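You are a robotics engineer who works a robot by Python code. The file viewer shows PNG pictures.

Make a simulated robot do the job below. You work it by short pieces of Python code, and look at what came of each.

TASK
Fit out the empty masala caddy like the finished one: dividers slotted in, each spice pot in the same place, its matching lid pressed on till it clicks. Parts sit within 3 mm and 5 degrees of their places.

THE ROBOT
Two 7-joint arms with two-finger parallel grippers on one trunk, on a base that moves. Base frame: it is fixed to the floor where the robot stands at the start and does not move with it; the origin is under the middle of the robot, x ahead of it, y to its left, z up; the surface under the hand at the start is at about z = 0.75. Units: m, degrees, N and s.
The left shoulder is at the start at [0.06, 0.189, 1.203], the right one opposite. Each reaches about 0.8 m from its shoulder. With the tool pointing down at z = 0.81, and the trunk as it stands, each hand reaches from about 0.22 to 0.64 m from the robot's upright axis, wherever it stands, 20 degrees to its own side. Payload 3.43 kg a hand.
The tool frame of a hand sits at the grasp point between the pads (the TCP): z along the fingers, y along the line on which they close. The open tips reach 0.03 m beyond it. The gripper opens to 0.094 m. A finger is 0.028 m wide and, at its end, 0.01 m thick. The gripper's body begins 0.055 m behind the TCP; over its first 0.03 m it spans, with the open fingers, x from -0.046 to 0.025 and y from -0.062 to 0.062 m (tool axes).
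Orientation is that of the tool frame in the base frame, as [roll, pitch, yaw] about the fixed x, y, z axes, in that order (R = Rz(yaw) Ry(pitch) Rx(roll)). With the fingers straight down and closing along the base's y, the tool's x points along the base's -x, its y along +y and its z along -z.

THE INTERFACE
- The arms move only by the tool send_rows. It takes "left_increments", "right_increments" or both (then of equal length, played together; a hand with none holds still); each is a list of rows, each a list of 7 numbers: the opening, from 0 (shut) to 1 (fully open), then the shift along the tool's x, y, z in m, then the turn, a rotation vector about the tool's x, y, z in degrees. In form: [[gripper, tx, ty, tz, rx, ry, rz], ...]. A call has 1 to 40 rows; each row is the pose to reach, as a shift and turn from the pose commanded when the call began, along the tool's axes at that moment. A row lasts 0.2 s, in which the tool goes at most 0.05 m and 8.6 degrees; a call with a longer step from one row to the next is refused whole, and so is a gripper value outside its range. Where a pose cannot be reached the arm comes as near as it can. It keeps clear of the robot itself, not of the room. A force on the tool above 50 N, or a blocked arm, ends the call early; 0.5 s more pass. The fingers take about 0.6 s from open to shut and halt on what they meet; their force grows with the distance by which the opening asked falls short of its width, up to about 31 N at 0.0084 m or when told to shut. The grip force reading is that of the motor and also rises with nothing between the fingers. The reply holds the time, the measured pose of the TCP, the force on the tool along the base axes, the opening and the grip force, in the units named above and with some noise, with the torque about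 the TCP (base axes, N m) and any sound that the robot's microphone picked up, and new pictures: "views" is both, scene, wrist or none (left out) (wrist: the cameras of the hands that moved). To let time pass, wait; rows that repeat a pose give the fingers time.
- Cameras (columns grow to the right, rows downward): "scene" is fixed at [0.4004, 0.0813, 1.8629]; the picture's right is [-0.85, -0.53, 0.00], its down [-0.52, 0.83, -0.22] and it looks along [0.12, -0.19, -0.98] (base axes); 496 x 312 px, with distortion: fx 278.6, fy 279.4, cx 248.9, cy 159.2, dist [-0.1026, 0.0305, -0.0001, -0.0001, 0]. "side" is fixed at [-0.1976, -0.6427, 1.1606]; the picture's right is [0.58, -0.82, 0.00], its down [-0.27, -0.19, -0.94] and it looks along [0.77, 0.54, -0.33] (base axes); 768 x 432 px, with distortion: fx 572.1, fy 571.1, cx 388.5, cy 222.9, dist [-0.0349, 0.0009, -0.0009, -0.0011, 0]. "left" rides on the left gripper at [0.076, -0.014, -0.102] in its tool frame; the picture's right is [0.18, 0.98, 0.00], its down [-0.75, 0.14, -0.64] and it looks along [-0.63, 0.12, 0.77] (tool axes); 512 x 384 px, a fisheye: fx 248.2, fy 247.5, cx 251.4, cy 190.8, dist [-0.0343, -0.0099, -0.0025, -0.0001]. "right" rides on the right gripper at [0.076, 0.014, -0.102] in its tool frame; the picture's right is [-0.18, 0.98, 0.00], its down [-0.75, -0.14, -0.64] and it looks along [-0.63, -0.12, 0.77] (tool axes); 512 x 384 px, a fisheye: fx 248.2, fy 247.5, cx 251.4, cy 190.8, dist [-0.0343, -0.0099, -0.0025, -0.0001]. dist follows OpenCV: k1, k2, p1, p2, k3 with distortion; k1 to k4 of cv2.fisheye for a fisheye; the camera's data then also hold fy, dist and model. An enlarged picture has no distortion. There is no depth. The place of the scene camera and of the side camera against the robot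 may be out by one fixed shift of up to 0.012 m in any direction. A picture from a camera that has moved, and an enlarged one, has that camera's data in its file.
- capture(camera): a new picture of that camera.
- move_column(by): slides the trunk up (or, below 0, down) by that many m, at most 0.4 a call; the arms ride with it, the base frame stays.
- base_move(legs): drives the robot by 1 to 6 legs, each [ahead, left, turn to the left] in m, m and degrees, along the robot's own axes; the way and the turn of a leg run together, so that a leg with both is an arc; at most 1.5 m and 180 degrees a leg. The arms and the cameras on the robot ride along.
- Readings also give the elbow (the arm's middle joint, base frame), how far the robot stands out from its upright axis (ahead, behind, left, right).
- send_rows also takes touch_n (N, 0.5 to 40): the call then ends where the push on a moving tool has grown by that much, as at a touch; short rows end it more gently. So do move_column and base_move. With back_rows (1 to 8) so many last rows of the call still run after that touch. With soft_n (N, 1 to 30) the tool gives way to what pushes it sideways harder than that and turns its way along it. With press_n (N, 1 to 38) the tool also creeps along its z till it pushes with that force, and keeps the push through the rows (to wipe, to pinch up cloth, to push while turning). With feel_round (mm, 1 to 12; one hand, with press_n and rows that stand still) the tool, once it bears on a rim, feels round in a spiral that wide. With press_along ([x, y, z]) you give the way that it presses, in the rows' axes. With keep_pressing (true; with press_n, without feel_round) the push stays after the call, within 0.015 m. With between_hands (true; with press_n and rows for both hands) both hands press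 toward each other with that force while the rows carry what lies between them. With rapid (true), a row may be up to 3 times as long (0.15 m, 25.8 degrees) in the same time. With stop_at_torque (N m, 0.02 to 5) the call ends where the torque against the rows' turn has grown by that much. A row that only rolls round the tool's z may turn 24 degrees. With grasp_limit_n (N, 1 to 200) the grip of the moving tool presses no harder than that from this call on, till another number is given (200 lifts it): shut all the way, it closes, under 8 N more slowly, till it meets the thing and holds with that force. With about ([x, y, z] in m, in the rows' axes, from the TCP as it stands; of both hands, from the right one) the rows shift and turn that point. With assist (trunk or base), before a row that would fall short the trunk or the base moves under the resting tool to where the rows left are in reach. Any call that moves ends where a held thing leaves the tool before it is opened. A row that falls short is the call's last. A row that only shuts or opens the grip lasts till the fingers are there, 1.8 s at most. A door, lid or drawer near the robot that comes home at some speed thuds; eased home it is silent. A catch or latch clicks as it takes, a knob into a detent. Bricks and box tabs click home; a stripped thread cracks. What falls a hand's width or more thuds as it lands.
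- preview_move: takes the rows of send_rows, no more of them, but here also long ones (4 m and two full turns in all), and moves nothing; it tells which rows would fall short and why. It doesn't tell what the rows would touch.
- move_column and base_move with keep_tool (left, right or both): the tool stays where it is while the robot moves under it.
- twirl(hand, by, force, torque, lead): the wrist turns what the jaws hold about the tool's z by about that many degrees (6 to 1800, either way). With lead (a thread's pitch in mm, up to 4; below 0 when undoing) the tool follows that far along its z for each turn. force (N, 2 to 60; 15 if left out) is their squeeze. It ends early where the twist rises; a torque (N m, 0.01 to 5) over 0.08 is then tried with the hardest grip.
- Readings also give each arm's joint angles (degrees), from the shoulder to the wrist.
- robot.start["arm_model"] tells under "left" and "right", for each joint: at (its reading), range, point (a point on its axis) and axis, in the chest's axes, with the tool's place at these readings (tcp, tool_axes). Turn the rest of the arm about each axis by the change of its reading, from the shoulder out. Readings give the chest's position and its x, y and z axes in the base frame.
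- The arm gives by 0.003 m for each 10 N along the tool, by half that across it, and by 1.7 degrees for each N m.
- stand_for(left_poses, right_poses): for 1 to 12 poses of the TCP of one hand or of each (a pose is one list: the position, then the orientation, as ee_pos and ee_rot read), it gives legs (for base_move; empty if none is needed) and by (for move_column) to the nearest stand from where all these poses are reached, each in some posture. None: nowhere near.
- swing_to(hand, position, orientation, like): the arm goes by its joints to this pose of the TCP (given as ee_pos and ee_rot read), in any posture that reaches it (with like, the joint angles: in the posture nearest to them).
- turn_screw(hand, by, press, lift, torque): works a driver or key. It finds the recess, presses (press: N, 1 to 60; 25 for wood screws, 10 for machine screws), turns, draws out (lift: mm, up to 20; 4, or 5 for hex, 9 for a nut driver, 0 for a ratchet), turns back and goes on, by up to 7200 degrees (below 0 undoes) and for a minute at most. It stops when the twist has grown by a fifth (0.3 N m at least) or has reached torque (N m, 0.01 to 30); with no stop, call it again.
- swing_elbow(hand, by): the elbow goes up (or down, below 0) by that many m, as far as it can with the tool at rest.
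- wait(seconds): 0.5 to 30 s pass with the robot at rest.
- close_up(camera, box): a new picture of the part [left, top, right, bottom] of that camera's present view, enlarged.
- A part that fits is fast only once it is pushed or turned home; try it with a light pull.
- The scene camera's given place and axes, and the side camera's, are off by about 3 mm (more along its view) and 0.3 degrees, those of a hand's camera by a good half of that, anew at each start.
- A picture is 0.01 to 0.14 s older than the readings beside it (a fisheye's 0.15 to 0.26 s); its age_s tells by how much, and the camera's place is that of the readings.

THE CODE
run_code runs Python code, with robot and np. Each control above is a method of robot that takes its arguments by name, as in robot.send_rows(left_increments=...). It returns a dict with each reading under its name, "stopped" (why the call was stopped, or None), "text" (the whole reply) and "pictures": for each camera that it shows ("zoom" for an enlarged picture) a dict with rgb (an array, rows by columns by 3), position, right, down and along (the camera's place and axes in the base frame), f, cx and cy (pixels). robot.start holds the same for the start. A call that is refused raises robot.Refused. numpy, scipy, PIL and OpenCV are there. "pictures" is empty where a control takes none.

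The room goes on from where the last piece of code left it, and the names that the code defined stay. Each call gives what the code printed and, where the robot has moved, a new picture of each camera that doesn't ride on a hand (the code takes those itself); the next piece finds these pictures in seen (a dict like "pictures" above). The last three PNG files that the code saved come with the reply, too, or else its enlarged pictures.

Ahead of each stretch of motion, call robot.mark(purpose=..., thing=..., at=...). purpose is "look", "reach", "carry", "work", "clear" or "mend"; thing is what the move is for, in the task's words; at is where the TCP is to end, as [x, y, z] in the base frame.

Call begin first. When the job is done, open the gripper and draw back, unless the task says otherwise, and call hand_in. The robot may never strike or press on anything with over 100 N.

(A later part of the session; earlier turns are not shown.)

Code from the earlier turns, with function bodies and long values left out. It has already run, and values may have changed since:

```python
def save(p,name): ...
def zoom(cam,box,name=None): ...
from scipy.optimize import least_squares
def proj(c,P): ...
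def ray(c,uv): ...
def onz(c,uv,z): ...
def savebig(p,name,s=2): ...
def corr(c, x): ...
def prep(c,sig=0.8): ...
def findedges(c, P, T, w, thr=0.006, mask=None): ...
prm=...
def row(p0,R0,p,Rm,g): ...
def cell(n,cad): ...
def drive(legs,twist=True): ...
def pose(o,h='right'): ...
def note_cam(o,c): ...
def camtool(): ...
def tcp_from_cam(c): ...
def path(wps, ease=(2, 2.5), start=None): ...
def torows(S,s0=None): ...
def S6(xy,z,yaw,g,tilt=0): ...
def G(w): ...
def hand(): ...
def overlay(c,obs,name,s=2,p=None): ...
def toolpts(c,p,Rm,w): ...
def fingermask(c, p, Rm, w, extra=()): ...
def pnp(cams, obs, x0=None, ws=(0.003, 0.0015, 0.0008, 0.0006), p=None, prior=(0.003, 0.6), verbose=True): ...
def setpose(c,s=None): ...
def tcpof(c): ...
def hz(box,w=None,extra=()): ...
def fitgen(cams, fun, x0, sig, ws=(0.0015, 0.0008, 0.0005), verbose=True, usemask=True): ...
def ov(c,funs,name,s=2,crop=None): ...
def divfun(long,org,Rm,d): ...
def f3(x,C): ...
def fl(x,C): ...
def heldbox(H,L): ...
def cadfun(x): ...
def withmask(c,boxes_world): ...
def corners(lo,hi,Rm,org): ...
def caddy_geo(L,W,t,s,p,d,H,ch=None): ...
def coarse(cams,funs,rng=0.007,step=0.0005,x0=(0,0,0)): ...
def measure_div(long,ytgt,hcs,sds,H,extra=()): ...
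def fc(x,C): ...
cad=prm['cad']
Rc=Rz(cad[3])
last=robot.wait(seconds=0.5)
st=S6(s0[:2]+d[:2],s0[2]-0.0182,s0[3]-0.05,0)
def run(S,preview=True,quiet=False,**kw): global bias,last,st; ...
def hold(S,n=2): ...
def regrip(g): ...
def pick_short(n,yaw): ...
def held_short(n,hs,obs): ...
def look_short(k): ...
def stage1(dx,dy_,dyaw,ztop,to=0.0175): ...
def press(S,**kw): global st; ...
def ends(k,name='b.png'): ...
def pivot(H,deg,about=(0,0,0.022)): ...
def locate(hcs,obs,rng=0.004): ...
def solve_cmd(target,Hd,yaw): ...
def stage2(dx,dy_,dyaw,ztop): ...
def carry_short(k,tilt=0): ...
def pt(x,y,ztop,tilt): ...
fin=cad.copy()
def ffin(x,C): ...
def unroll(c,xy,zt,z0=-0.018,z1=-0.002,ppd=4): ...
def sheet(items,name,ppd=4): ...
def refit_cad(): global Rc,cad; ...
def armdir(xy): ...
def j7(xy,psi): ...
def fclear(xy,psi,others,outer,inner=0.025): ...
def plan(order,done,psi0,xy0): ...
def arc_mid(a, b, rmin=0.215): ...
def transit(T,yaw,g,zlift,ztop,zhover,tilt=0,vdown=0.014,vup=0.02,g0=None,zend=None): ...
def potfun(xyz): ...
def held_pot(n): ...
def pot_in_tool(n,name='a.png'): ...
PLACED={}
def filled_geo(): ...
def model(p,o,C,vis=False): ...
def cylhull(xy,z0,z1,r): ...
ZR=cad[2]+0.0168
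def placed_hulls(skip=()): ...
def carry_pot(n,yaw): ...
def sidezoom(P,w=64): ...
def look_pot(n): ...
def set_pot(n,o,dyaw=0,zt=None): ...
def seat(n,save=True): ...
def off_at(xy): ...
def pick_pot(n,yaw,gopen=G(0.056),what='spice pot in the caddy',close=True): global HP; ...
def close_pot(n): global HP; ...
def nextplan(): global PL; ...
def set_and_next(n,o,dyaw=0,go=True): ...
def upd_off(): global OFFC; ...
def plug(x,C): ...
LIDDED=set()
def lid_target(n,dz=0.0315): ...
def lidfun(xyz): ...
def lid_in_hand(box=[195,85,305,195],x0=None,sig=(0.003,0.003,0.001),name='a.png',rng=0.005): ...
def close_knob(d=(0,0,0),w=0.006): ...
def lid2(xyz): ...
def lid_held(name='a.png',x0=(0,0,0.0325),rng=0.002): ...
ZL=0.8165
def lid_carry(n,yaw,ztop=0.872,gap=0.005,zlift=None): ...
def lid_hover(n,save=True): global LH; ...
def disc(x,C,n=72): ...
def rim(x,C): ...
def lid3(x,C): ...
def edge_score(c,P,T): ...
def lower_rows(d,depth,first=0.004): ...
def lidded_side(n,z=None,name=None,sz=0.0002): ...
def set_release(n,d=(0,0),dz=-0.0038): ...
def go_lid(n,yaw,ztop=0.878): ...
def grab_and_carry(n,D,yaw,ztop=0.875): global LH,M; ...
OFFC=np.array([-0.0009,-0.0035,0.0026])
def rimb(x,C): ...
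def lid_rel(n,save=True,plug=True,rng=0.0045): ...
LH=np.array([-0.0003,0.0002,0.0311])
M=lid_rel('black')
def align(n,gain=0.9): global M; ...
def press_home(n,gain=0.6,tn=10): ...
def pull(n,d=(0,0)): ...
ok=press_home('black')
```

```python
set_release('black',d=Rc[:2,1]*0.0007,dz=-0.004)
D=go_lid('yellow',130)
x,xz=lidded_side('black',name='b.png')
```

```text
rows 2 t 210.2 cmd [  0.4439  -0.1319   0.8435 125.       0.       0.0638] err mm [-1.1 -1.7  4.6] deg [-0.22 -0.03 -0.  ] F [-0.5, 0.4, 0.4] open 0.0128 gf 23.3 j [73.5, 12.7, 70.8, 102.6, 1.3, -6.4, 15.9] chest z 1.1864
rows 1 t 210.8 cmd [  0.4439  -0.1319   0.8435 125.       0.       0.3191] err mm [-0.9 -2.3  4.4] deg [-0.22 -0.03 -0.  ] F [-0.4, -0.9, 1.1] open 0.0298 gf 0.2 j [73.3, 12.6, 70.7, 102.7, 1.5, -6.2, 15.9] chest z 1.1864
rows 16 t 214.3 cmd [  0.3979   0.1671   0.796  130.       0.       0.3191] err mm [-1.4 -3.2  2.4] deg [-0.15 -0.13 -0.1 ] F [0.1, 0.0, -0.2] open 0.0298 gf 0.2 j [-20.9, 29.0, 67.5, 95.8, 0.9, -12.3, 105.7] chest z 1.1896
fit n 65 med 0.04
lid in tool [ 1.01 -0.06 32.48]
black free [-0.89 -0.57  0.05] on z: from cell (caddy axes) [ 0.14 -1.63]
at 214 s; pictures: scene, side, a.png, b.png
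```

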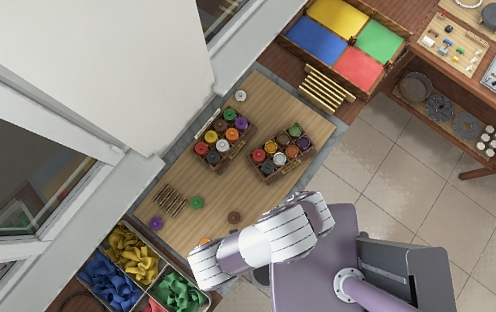

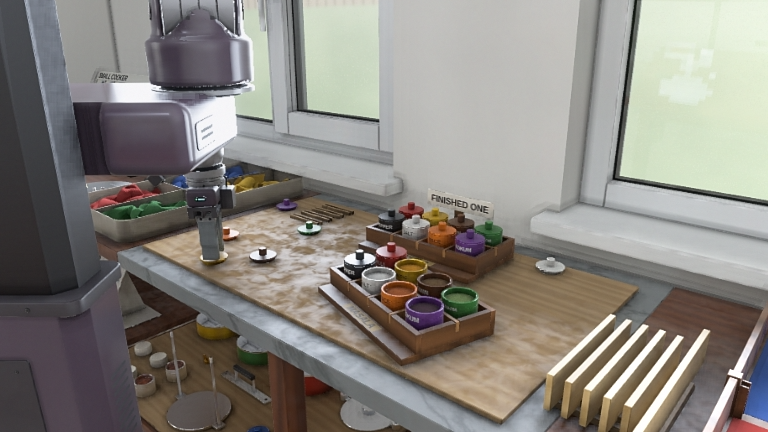

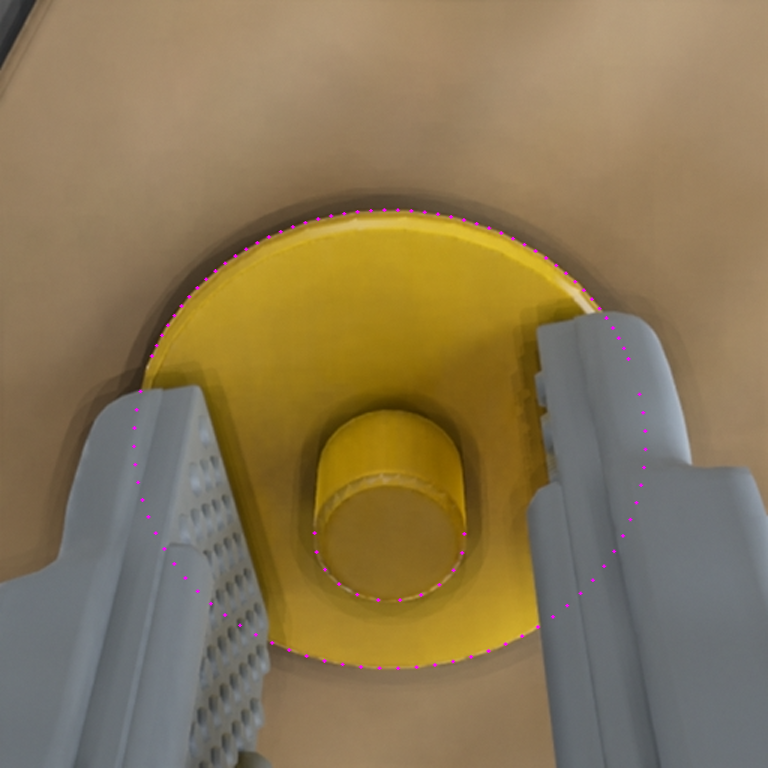

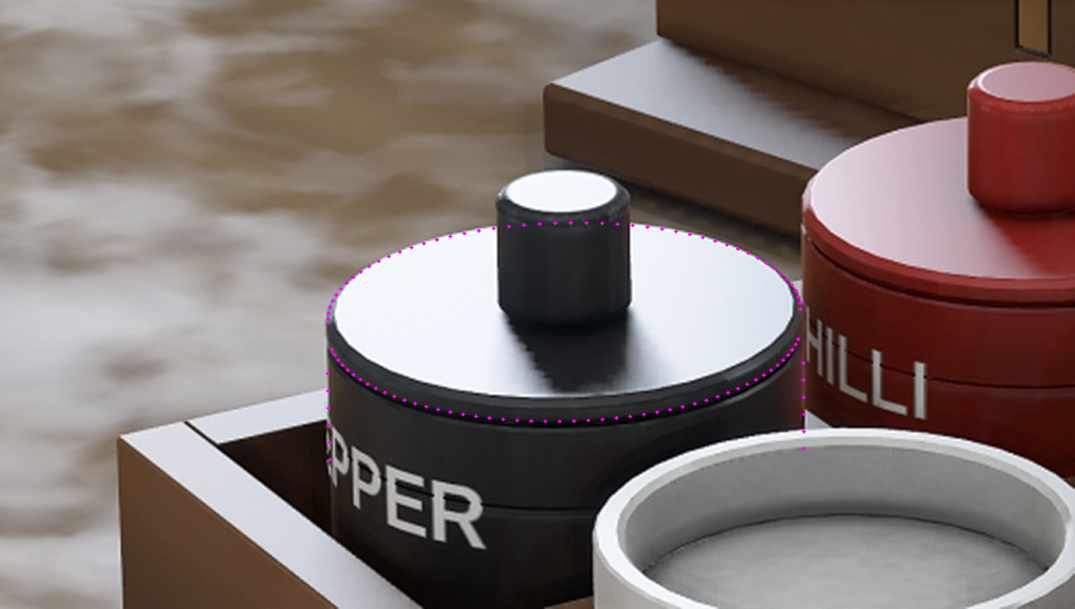

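```python
PLACED['black']=xz[:2]
OFFC=np.array([-0.0007,-0.0033,0.0028])
grab_and_carry('yellow',D*np.array([0,0,1]),125,ztop=0.879)
```

```text
rows 3 t 215.2 cmd [  0.3979   0.1671   0.7953 130.       0.       0.0638] err mm [-2.5 -1.6  4.5] deg [-0.43 -0.1   0.1 ] F [0.6, -1.0, 1.4] open 0.0125 gf 22.2 j [-21.3, 29.2, 67.3, 95.5, 1.3, -11.8, 105.6] chest z 1.1897
fit n 66 med 0.037
LH [0.     0.0003 0.0322]
rows 18 t 218.9 cmd [  0.4759  -0.207    0.8561 125.       0.       0.0638] err mm [-1.6 -3.2  4. ] deg [-0.16 -0.11  0.1 ] F [-0.2, -0.1, -0.9] open 0.0125 gf 22.6 j [81.7, 36.5, 34.1, 112.3, -0.2, -3.3, 9.1] chest z 1.1897
n [93, 89, 93] med 0.062 LH [ 0.03  0.35 32.2 ] lid-pot mm [ 1.42 -0.85 13.36] pot-cell [-0.18  1.65] model-cmd [-0.19 -3.94  2.96]
at 219 s; pictures: scene, side, c.png, a.png, b.png
```

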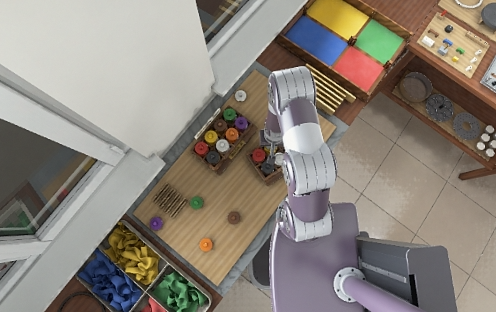

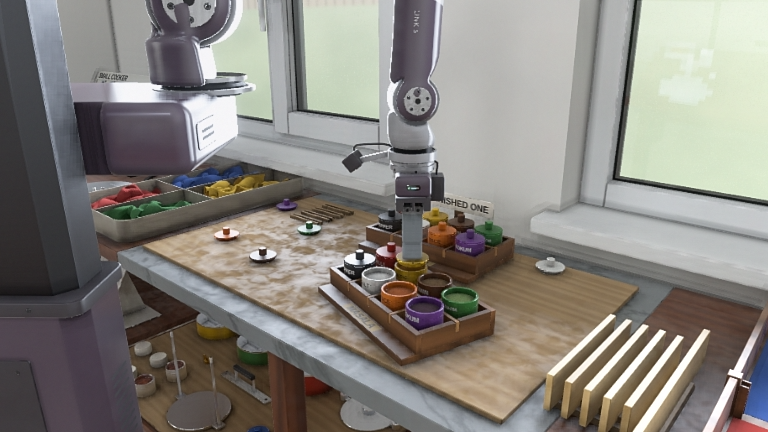

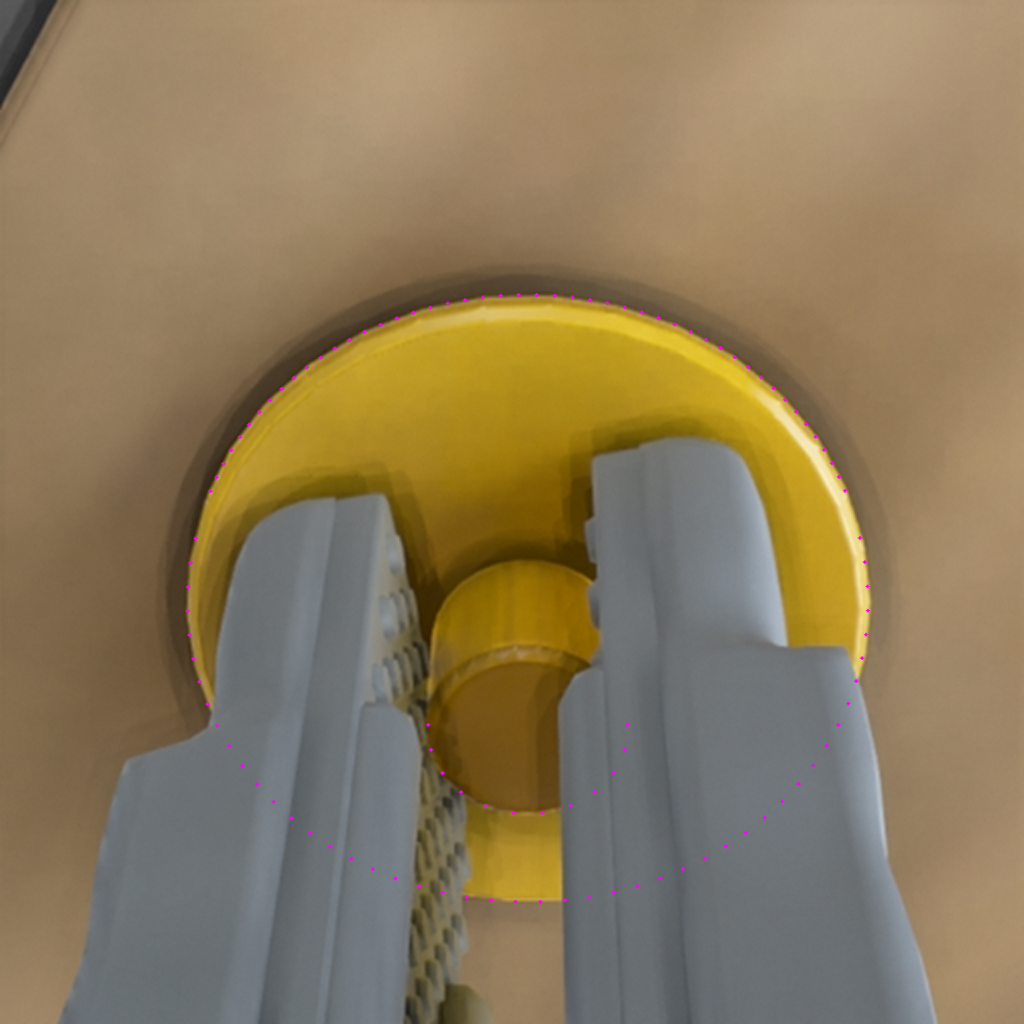

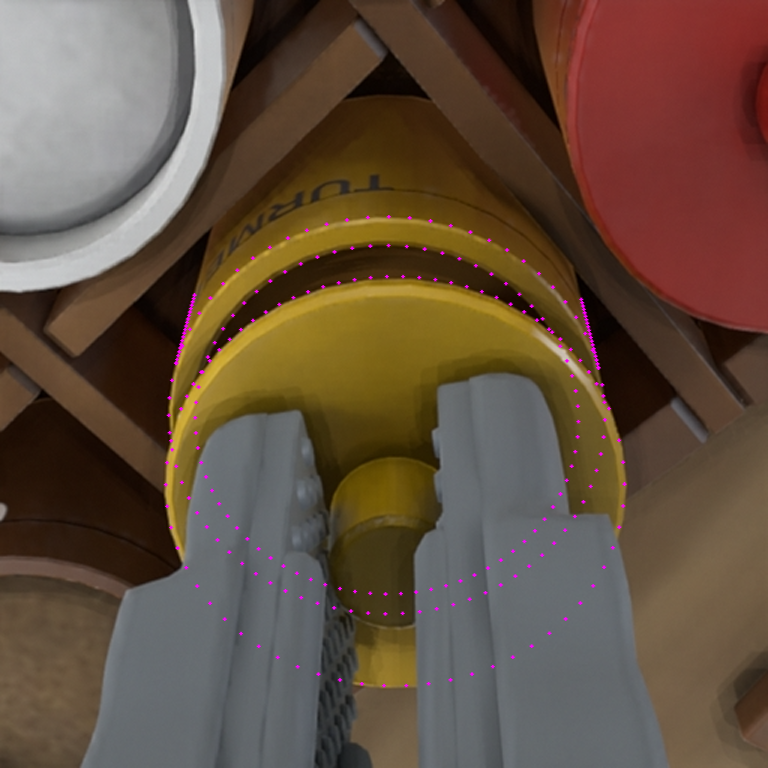

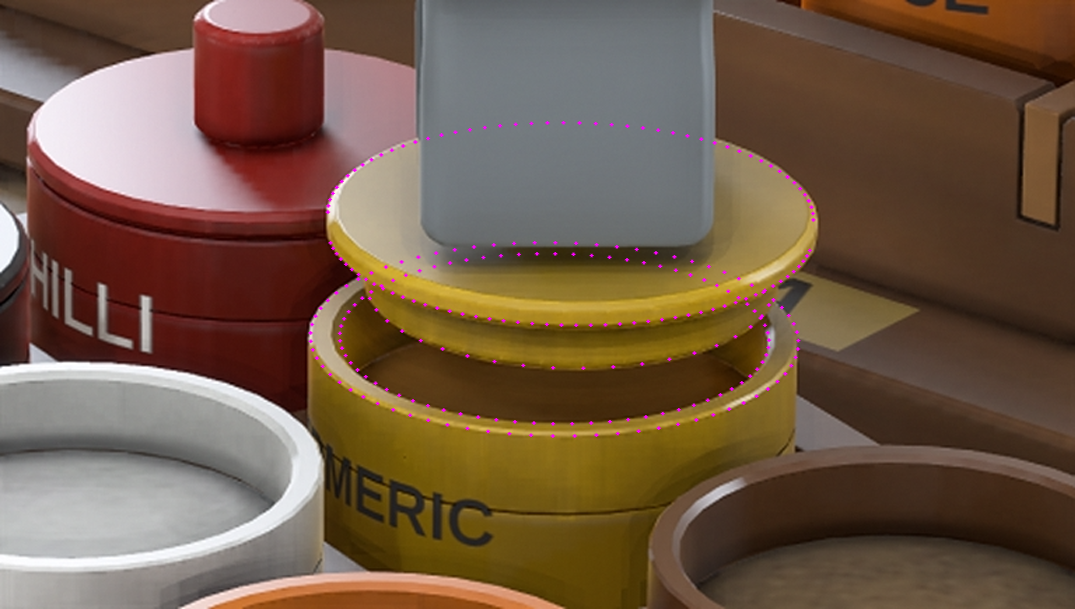

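```python
ok=press_home('yellow',gain=0.8)
x,xz=lidded_side('yellow',name='a.png')
if ok: x2,_=pull('yellow')
```

```text
rows 10 t 221.3 cmd [  0.4748  -0.2063   0.8467 125.       0.       0.0638] err mm [-0.9 -3.6  4. ] deg [-0.16 -0.11  0.1 ] F [-0.1, -0.7, 1.9] open 0.0125 gf 22.7 j [81.8, 38.4, 34.8, 111.0, 0.3, -4.5, 8.5] chest z 1.1896
  >> ['heard: snap', "stopped in row 9 (right hand): the force on the tool changed by as much as was asked; the commanded pose now lies on the row's line, as far along as the tool got"]
expected travel 10.3 travel 9.4 torque [0.0, 0.04, -0.02]
yellow free [-1.46 -0.19  0.16] on z: from cell (caddy axes) [-0.32  1.38]
rows 2 t 222.2 cmd [  0.4748  -0.2063   0.8507 125.       0.       0.0638] err mm [-3.2 -3.4  2.1] deg [-0.16 -0.11  0.1 ] F [0.5, -0.1, -1.3] open 0.0125 gf 22.5 j [81.9, 37.6, 34.8, 111.6, -0.1, -4.3, 8.8] chest z 1.1897
yellow free [-1.84 -0.05  0.81] on z: from cell (caddy axes) [0.13 2.65]
at 222 s; pictures: scene, side, a.png, b.png
```

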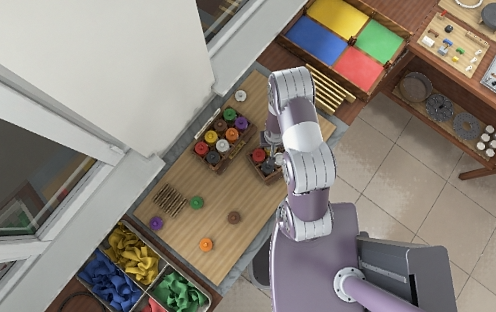

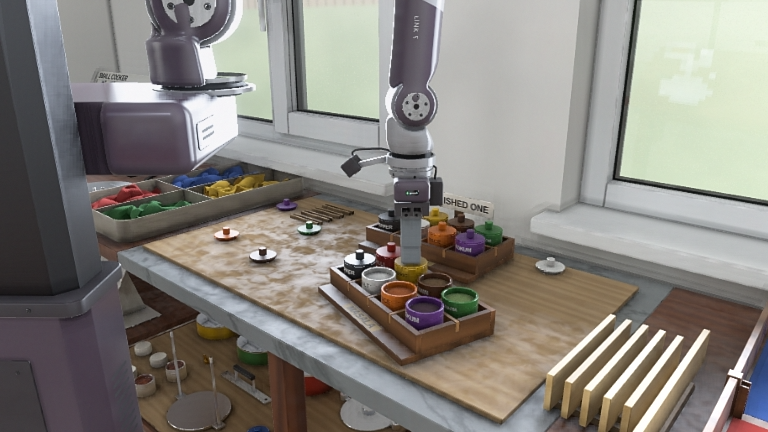

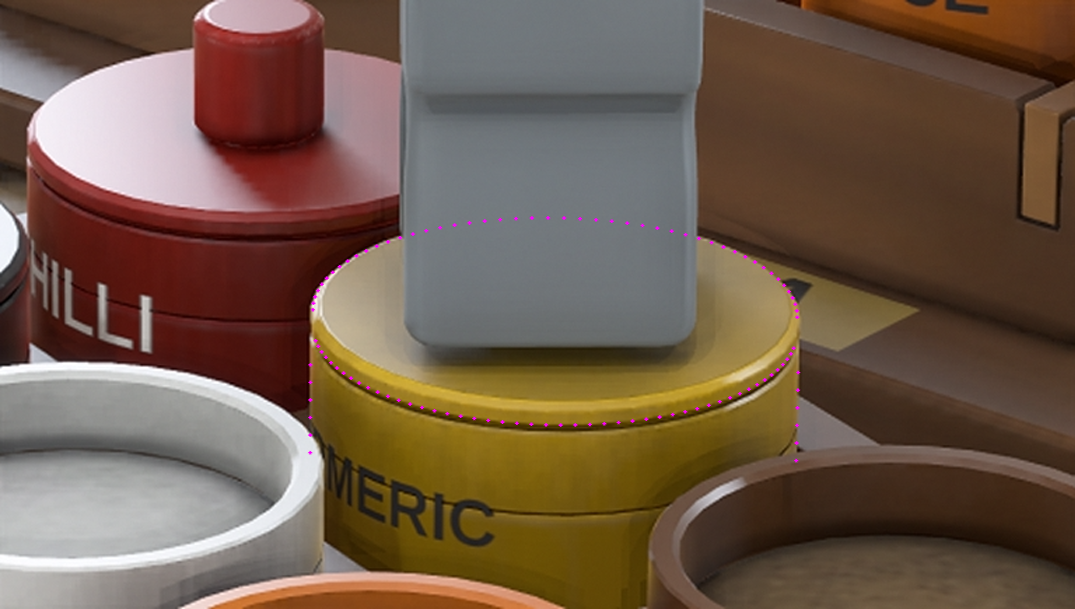

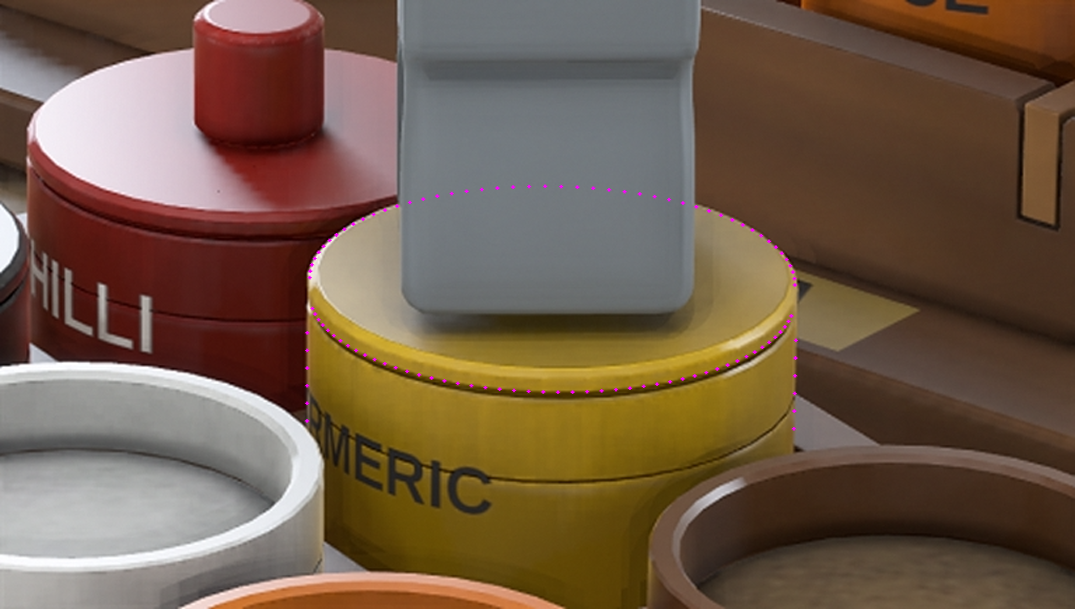

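```python
cs=corr(seen['scene'],prm['cS']); cd=corr(seen['side'],prm['cD'])
for uv in ([213,84],[212,88],[221,96]): print('scene',uv,np.round(onz(cs,np.array(uv,float),0.83),3))
for uv in ([561,209],[533,217],[531,221]): print('side',uv,np.round(onz(cd,np.array(uv,float),0.83),3))
z=zoom('side',[490,150,650,290]); save(z,'a.png'); z=zoom('scene',[195,60,275,130]); save(z,'b.png')
T=lid_target('white',0.0328)
for yaw in (125,142):
    S=transit(T,yaw,G(0.03),0.865,0.878,T[2]+0.02,vdown=0.012,vup=0.016,zend=T[2])
    print(yaw,robot.preview_move(right_increments=torows(S))['text'][:300])
```

```text
scene [213, 84] [ 0.81  -0.308  0.83 ]
scene [212, 88] [ 0.804 -0.291  0.83 ]
scene [221, 96] [ 0.753 -0.281  0.83 ]
side [561, 209] [ 0.831 -0.318  0.83 ]
side [533, 217] [ 0.755 -0.292  0.83 ]
side [531, 221] [ 0.731 -0.298  0.83 ]
125 every row is in reach
142 every row is in reach
at 222 s; pictures: scene, side, a.png, b.png
```

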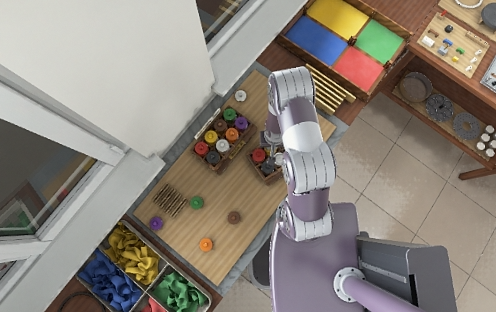

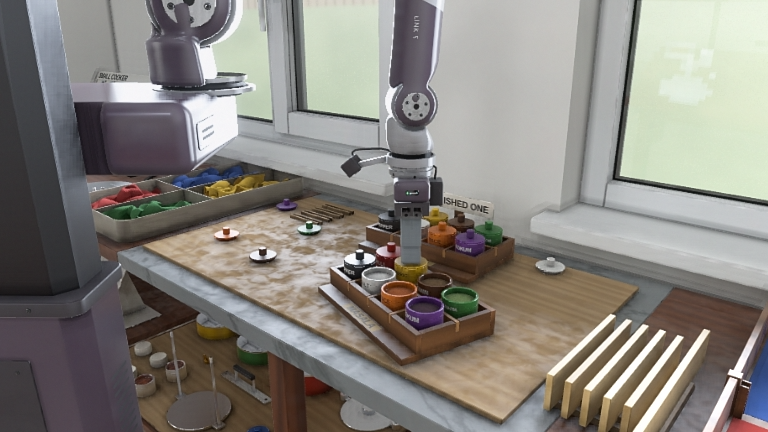

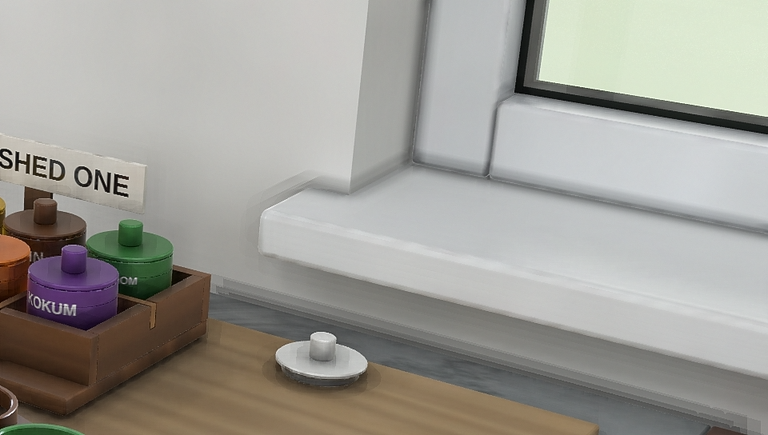

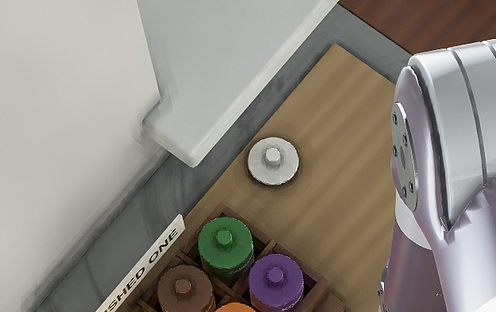

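```python
zs=corr(zoom('side',[490,150,650,290]),prm['cD']); zc=corr(zoom('scene',[195,60,275,130]),prm['cS'])
print(zs['rgb'].shape,zc['rgb'].shape)
def tri(obs):
    A=np.zeros((3,3)); b=np.zeros(3)
    for c,uv in obs:
        d=ray(c,np.array(uv,float)); d=d/np.linalg.norm(d); Mx=np.eye(3)-np.outer(d,d); A+=Mx; b+=Mx@c['position']
    return np.linalg.solve(A,b)
K=tri([(zs,[262,213]),(zc,[193,166])]); print('corner',K)
print('along',onz(zc,np.array([335.,3]),K[2]),onz(zs,np.array([760.,322]),K[2]))
T=lid_target('white',0.0328)
for yaw in (150,160):
    S=transit(T,yaw,G(0.028),0.865,0.878,T[2]+0.02,vdown=0.012,vup=0.016,zend=T[2])
    print(yaw,robot.preview_move(right_increments=torows(S))['text'][:300])
```

```text
(435, 768, 3) (312, 496, 3)
corner [ 0.7505 -0.2863  0.8251]
along [ 0.7249 -0.494   0.8251] [ 0.7383 -0.5576  0.8251]
150 every row is in reach
160 every row is in reach
at 222 s; pictures: scene, side, 706_zoom.png, 707_zoom.png
```

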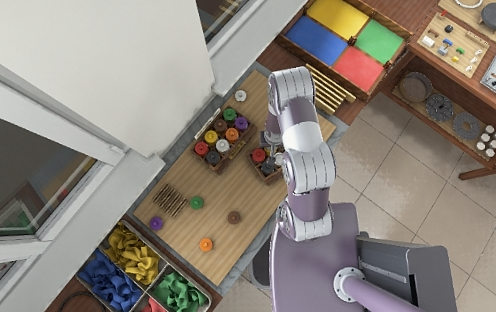

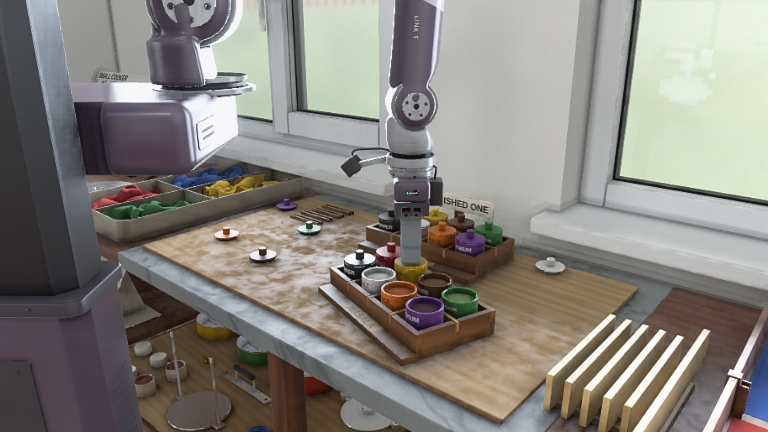

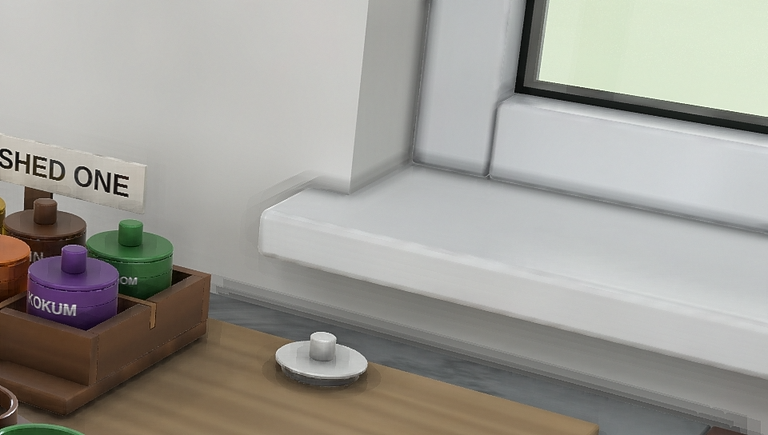

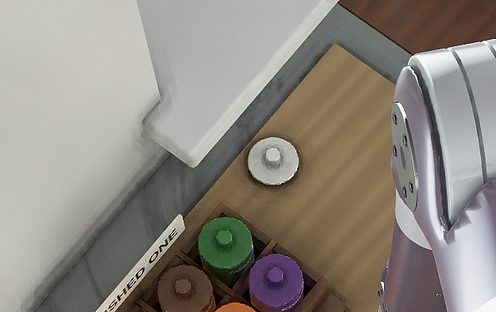

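```python
set_release('yellow',d=-Rc[:2,1]*0.0011,dz=-0.0038)
D=go_lid('white',160)
x,xz=lidded_side('yellow',name='b.png')
z=zoom('side',[490,170,650,290]); save(z,'c.png')
```

```text
rows 2 t 223.0 cmd [  0.4743  -0.2073   0.8469 125.       0.       0.0638] err mm [-1.3 -2.1  2.8] deg [-0.16 -0.11  0.1 ] F [0.7, 0.3, -0.2] open 0.0125 gf 22.9 j [82.0, 38.3, 34.9, 111.0, 0.2, -4.5, 8.4] chest z 1.1897
rows 1 t 223.5 cmd [  0.4743  -0.2073   0.8469 125.       0.       0.3191] err mm [-2.4 -3.1  3.4] deg [-0.16 -0.11  0.1 ] F [0.1, -0.3, -0.7] open 0.0294 gf 0.1 j [82.1, 38.5, 34.9, 110.8, 0.4, -4.5, 8.2] chest z 1.1897
rows 14 t 227.4 cmd [  0.7058  -0.3456   0.7954 160.       0.       0.3191] err mm [-1.9 -2.1  4.5] deg [-0.15  0.16 -0.3 ] F [0.4, 0.4, 0.0] open 0.0294 gf 0.2 j [74.3, 89.3, -1.0, 44.5, -0.2, 47.0, -18.4] chest z 1.1927
fit n 63 med 0.023
lid in tool [ 1.21  0.52 32.44]
yellow free [-1.7  -0.75  0.12] on z: from cell (caddy axes) [-0.36  0.69]
at 227 s; pictures: scene, side, a.png, b.png, c.png
```

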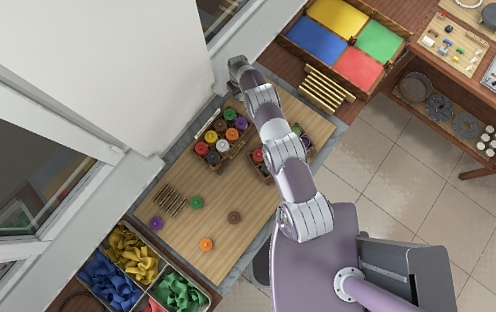

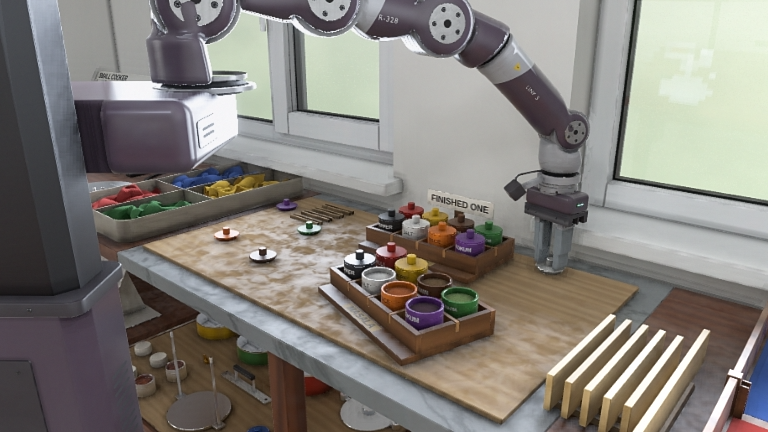

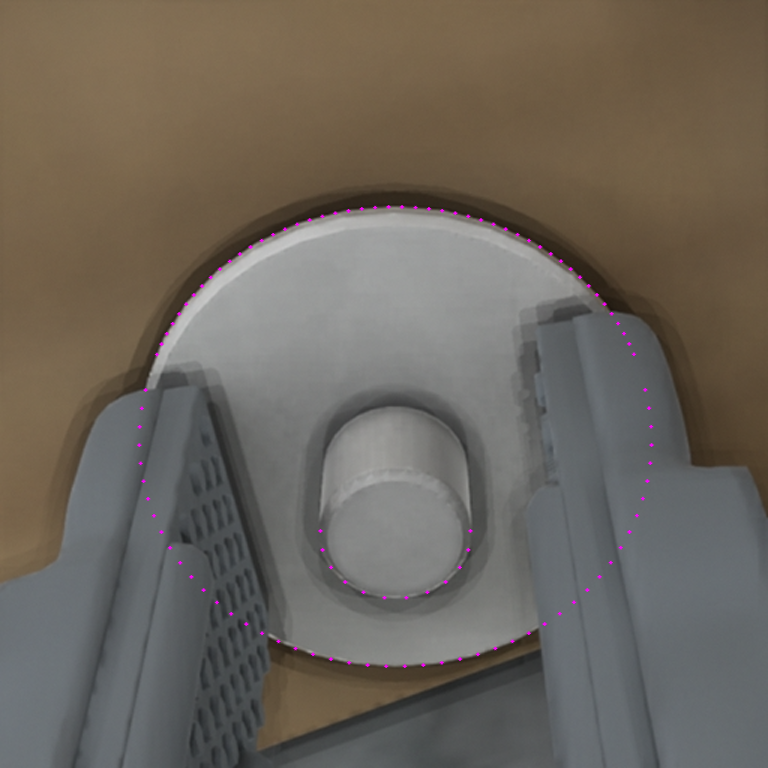

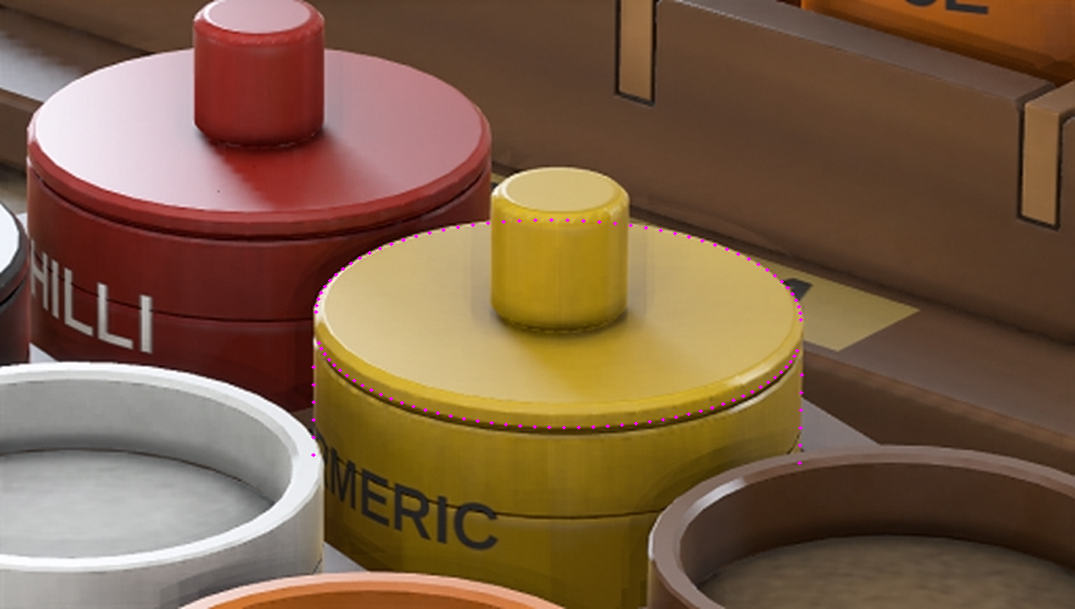

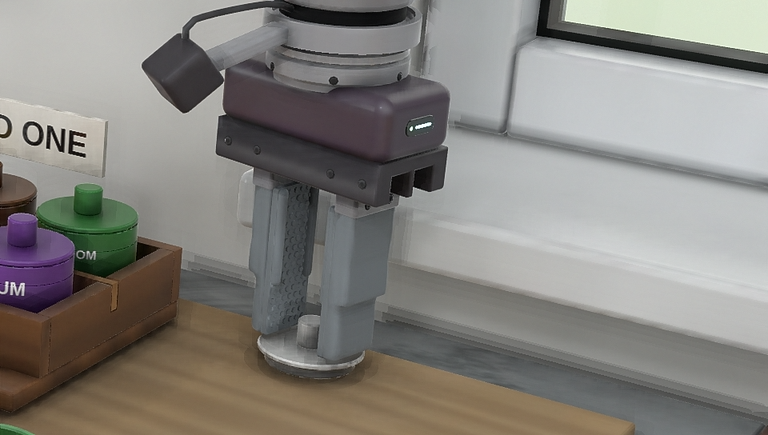

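```python
PLACED['yellow']=xz[:2]
_lid_carry=lid_carry
def lid_carry(n,yaw,ztop=0.879,gap=0.005,zlift=None):
    T,S=_lid_carry(n,yaw,ztop,gap,zlift)
    A=np.vstack([st,S]); Dn=np.array([[np.interp(f,np.arange(len(A)),A[:,k]) for k in range(3)] for f in np.arange(0,len(A)-1+1e-9,0.05)])+OFFC; Dn[:,2]-=LH[2]+0.0082
    obs=[(PLACED[m],0.0068,0.8295) for m in LIDDED]+[(PLACED[m],0.025,0.8165) for m in PLACED if m!=n]+[(cell(m,fin),0.0068,0.8295) for m in PLACED]+[(cell(m,fin),0.025,0.8165) for m in PLACED]
    cl=min(np.max(np.c_[np.linalg.norm(Dn[:,:2]-q,axis=1)-r-0.0247,Dn[:,2]-zt],axis=1).min() for q,r,zt in obs)
    print('least clearance mm',round(cl*1e3,1)); assert cl>0.005
    return T,S
grab_and_carry('white',D*np.array([0,0,1]),130,ztop=0.88)
```

```text
rows 3 t 228.8 cmd [  0.7058  -0.3456   0.7947 160.       0.       0.0638] err mm [-2.1 -2.5  5.2] deg [-0.07 -0.19 -0.1 ] F [0.1, 1.0, 0.0] open 0.0125 gf 22.7 j [74.4, 89.1, -0.8, 44.8, -0.1, 46.7, -18.6] chest z 1.1927
fit n 66 med 0.025
LH [0.0003 0.0003 0.0326]
least clearance mm 5.8
rows 16 t 232.7 cmd [  0.4208  -0.1854   0.8565 130.       0.       0.0638] err mm [-1.6 -2.5  3.3] deg [-0.24 -0.33  0.1 ] F [-0.7, 0.3, 0.3] open 0.0124 gf 22.8 j [88.2, 37.7, 34.1, 122.9, -0.5, -15.1, -2.2] chest z 1.193
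n [92, 79, 59] med 0.088 LH [ 0.34  0.34 32.59] lid-pot mm [-1.75 -1.76 12.37] pot-cell [ 0.35 -0.46] model-cmd [-2.43 -5.18  1.97]
at 233 s; pictures: scene, side, c.png, a.png, b.png
```

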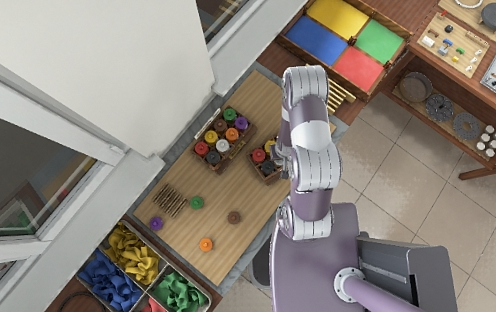

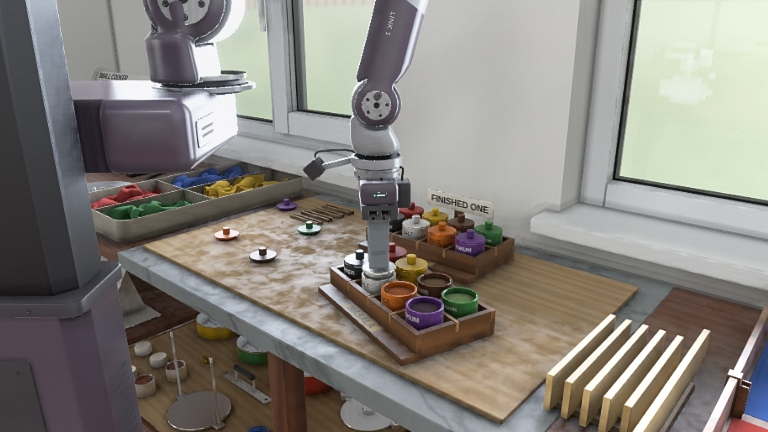

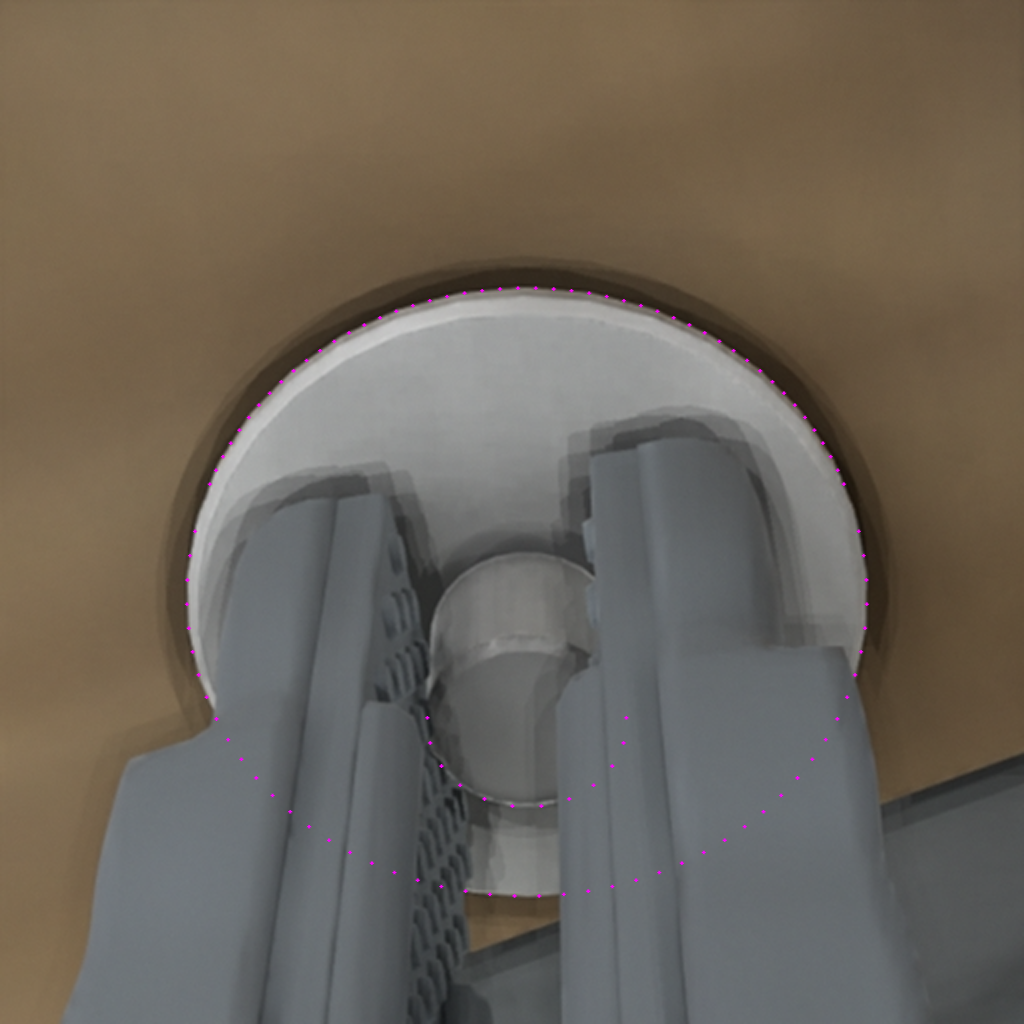

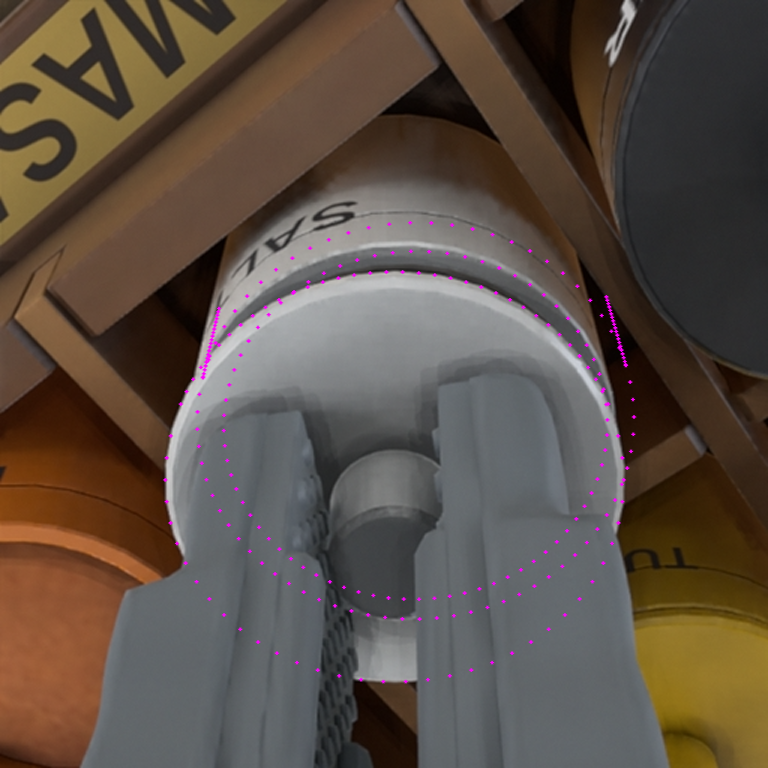

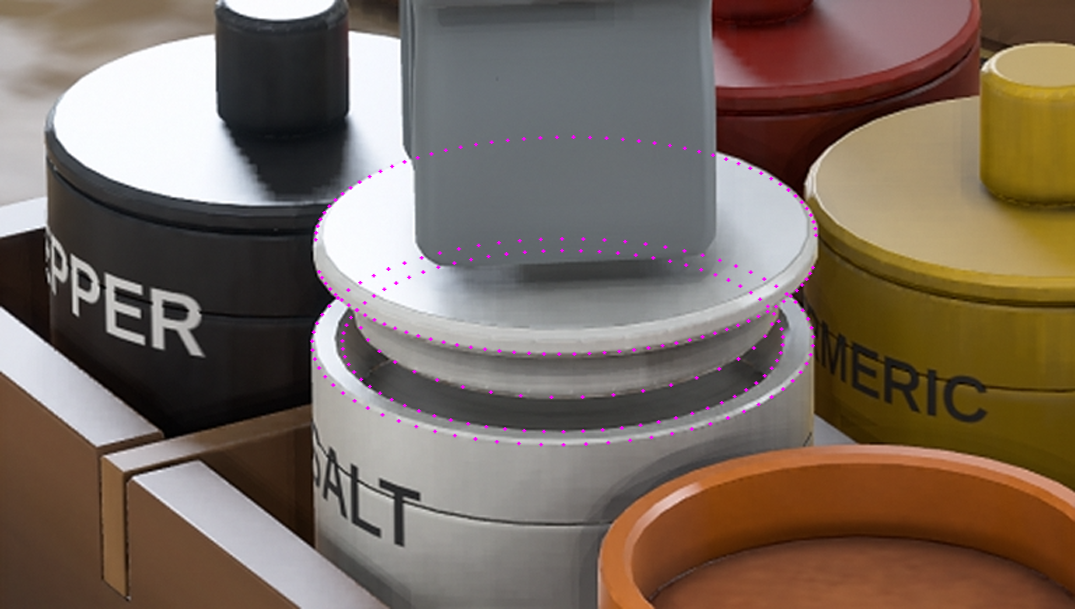

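```python
h=hz([190,75,310,195]); savebig(h,'a.png',2)
p0,Rm=tcpof(h); L0=p0+Rm@LH; L,P,_=M; C=corr(seen['side'],prm['cD'])['position']; ds=(L-C)/np.linalg.norm((L-C)[:2])
hm=withmask(h,[cylhull(L0[:2],L0[2]-0.002,L0[2]+0.0003,0.0251)])
def sil(x,C):
    d=C[:2]-x[:2]; a0=np.arctan2(d[1],d[0]); hh=np.arccos(0.0249/np.linalg.norm(d)); zz=x[2]-np.linspace(0.001,0.02,20)
    P=np.vstack([np.c_[np.full(20,x[0]+0.0249*np.cos(a0+s*hh)),np.full(20,x[1]+0.0249*np.sin(a0+s*hh)),zz] for s in(-1,1)]); return P,np.tile([0,0,1.],(40,1)),np.ones(40,bool)
for a in np.arange(-0.001,0.0031,0.00025):
    q=np.r_[P,ZR]-(L+a*ds)+L0
    print(round(a*1e3,2),round(edge_score(hm,*sil(q,h['position'])[:2]),3),round(edge_score(hm,*rim(q,h['position'])[:2]),3))
ov(h,[lambda C:rimb(np.r_[P,ZR]-(L+0.0012*ds)+L0,C)],'b.png',2)
```

```text
-1.0 0.417 0.833
-0.75 0.434 0.762
-0.5 0.445 0.785
-0.25 0.509 0.747
0.0 0.513 0.746
0.25 0.503 0.725
0.5 0.428 0.687
0.75 0.501 0.571
1.0 0.513 0.571
1.25 0.573 0.604
1.5 0.688 0.651
1.75 0.891 0.75
2.0 0.677 0.746
2.25 0.657 0.784
2.5 0.629 0.709
2.75 0.584 0.691
3.0 0.601 0.725
at 233 s; pictures: a.png, b.png
```

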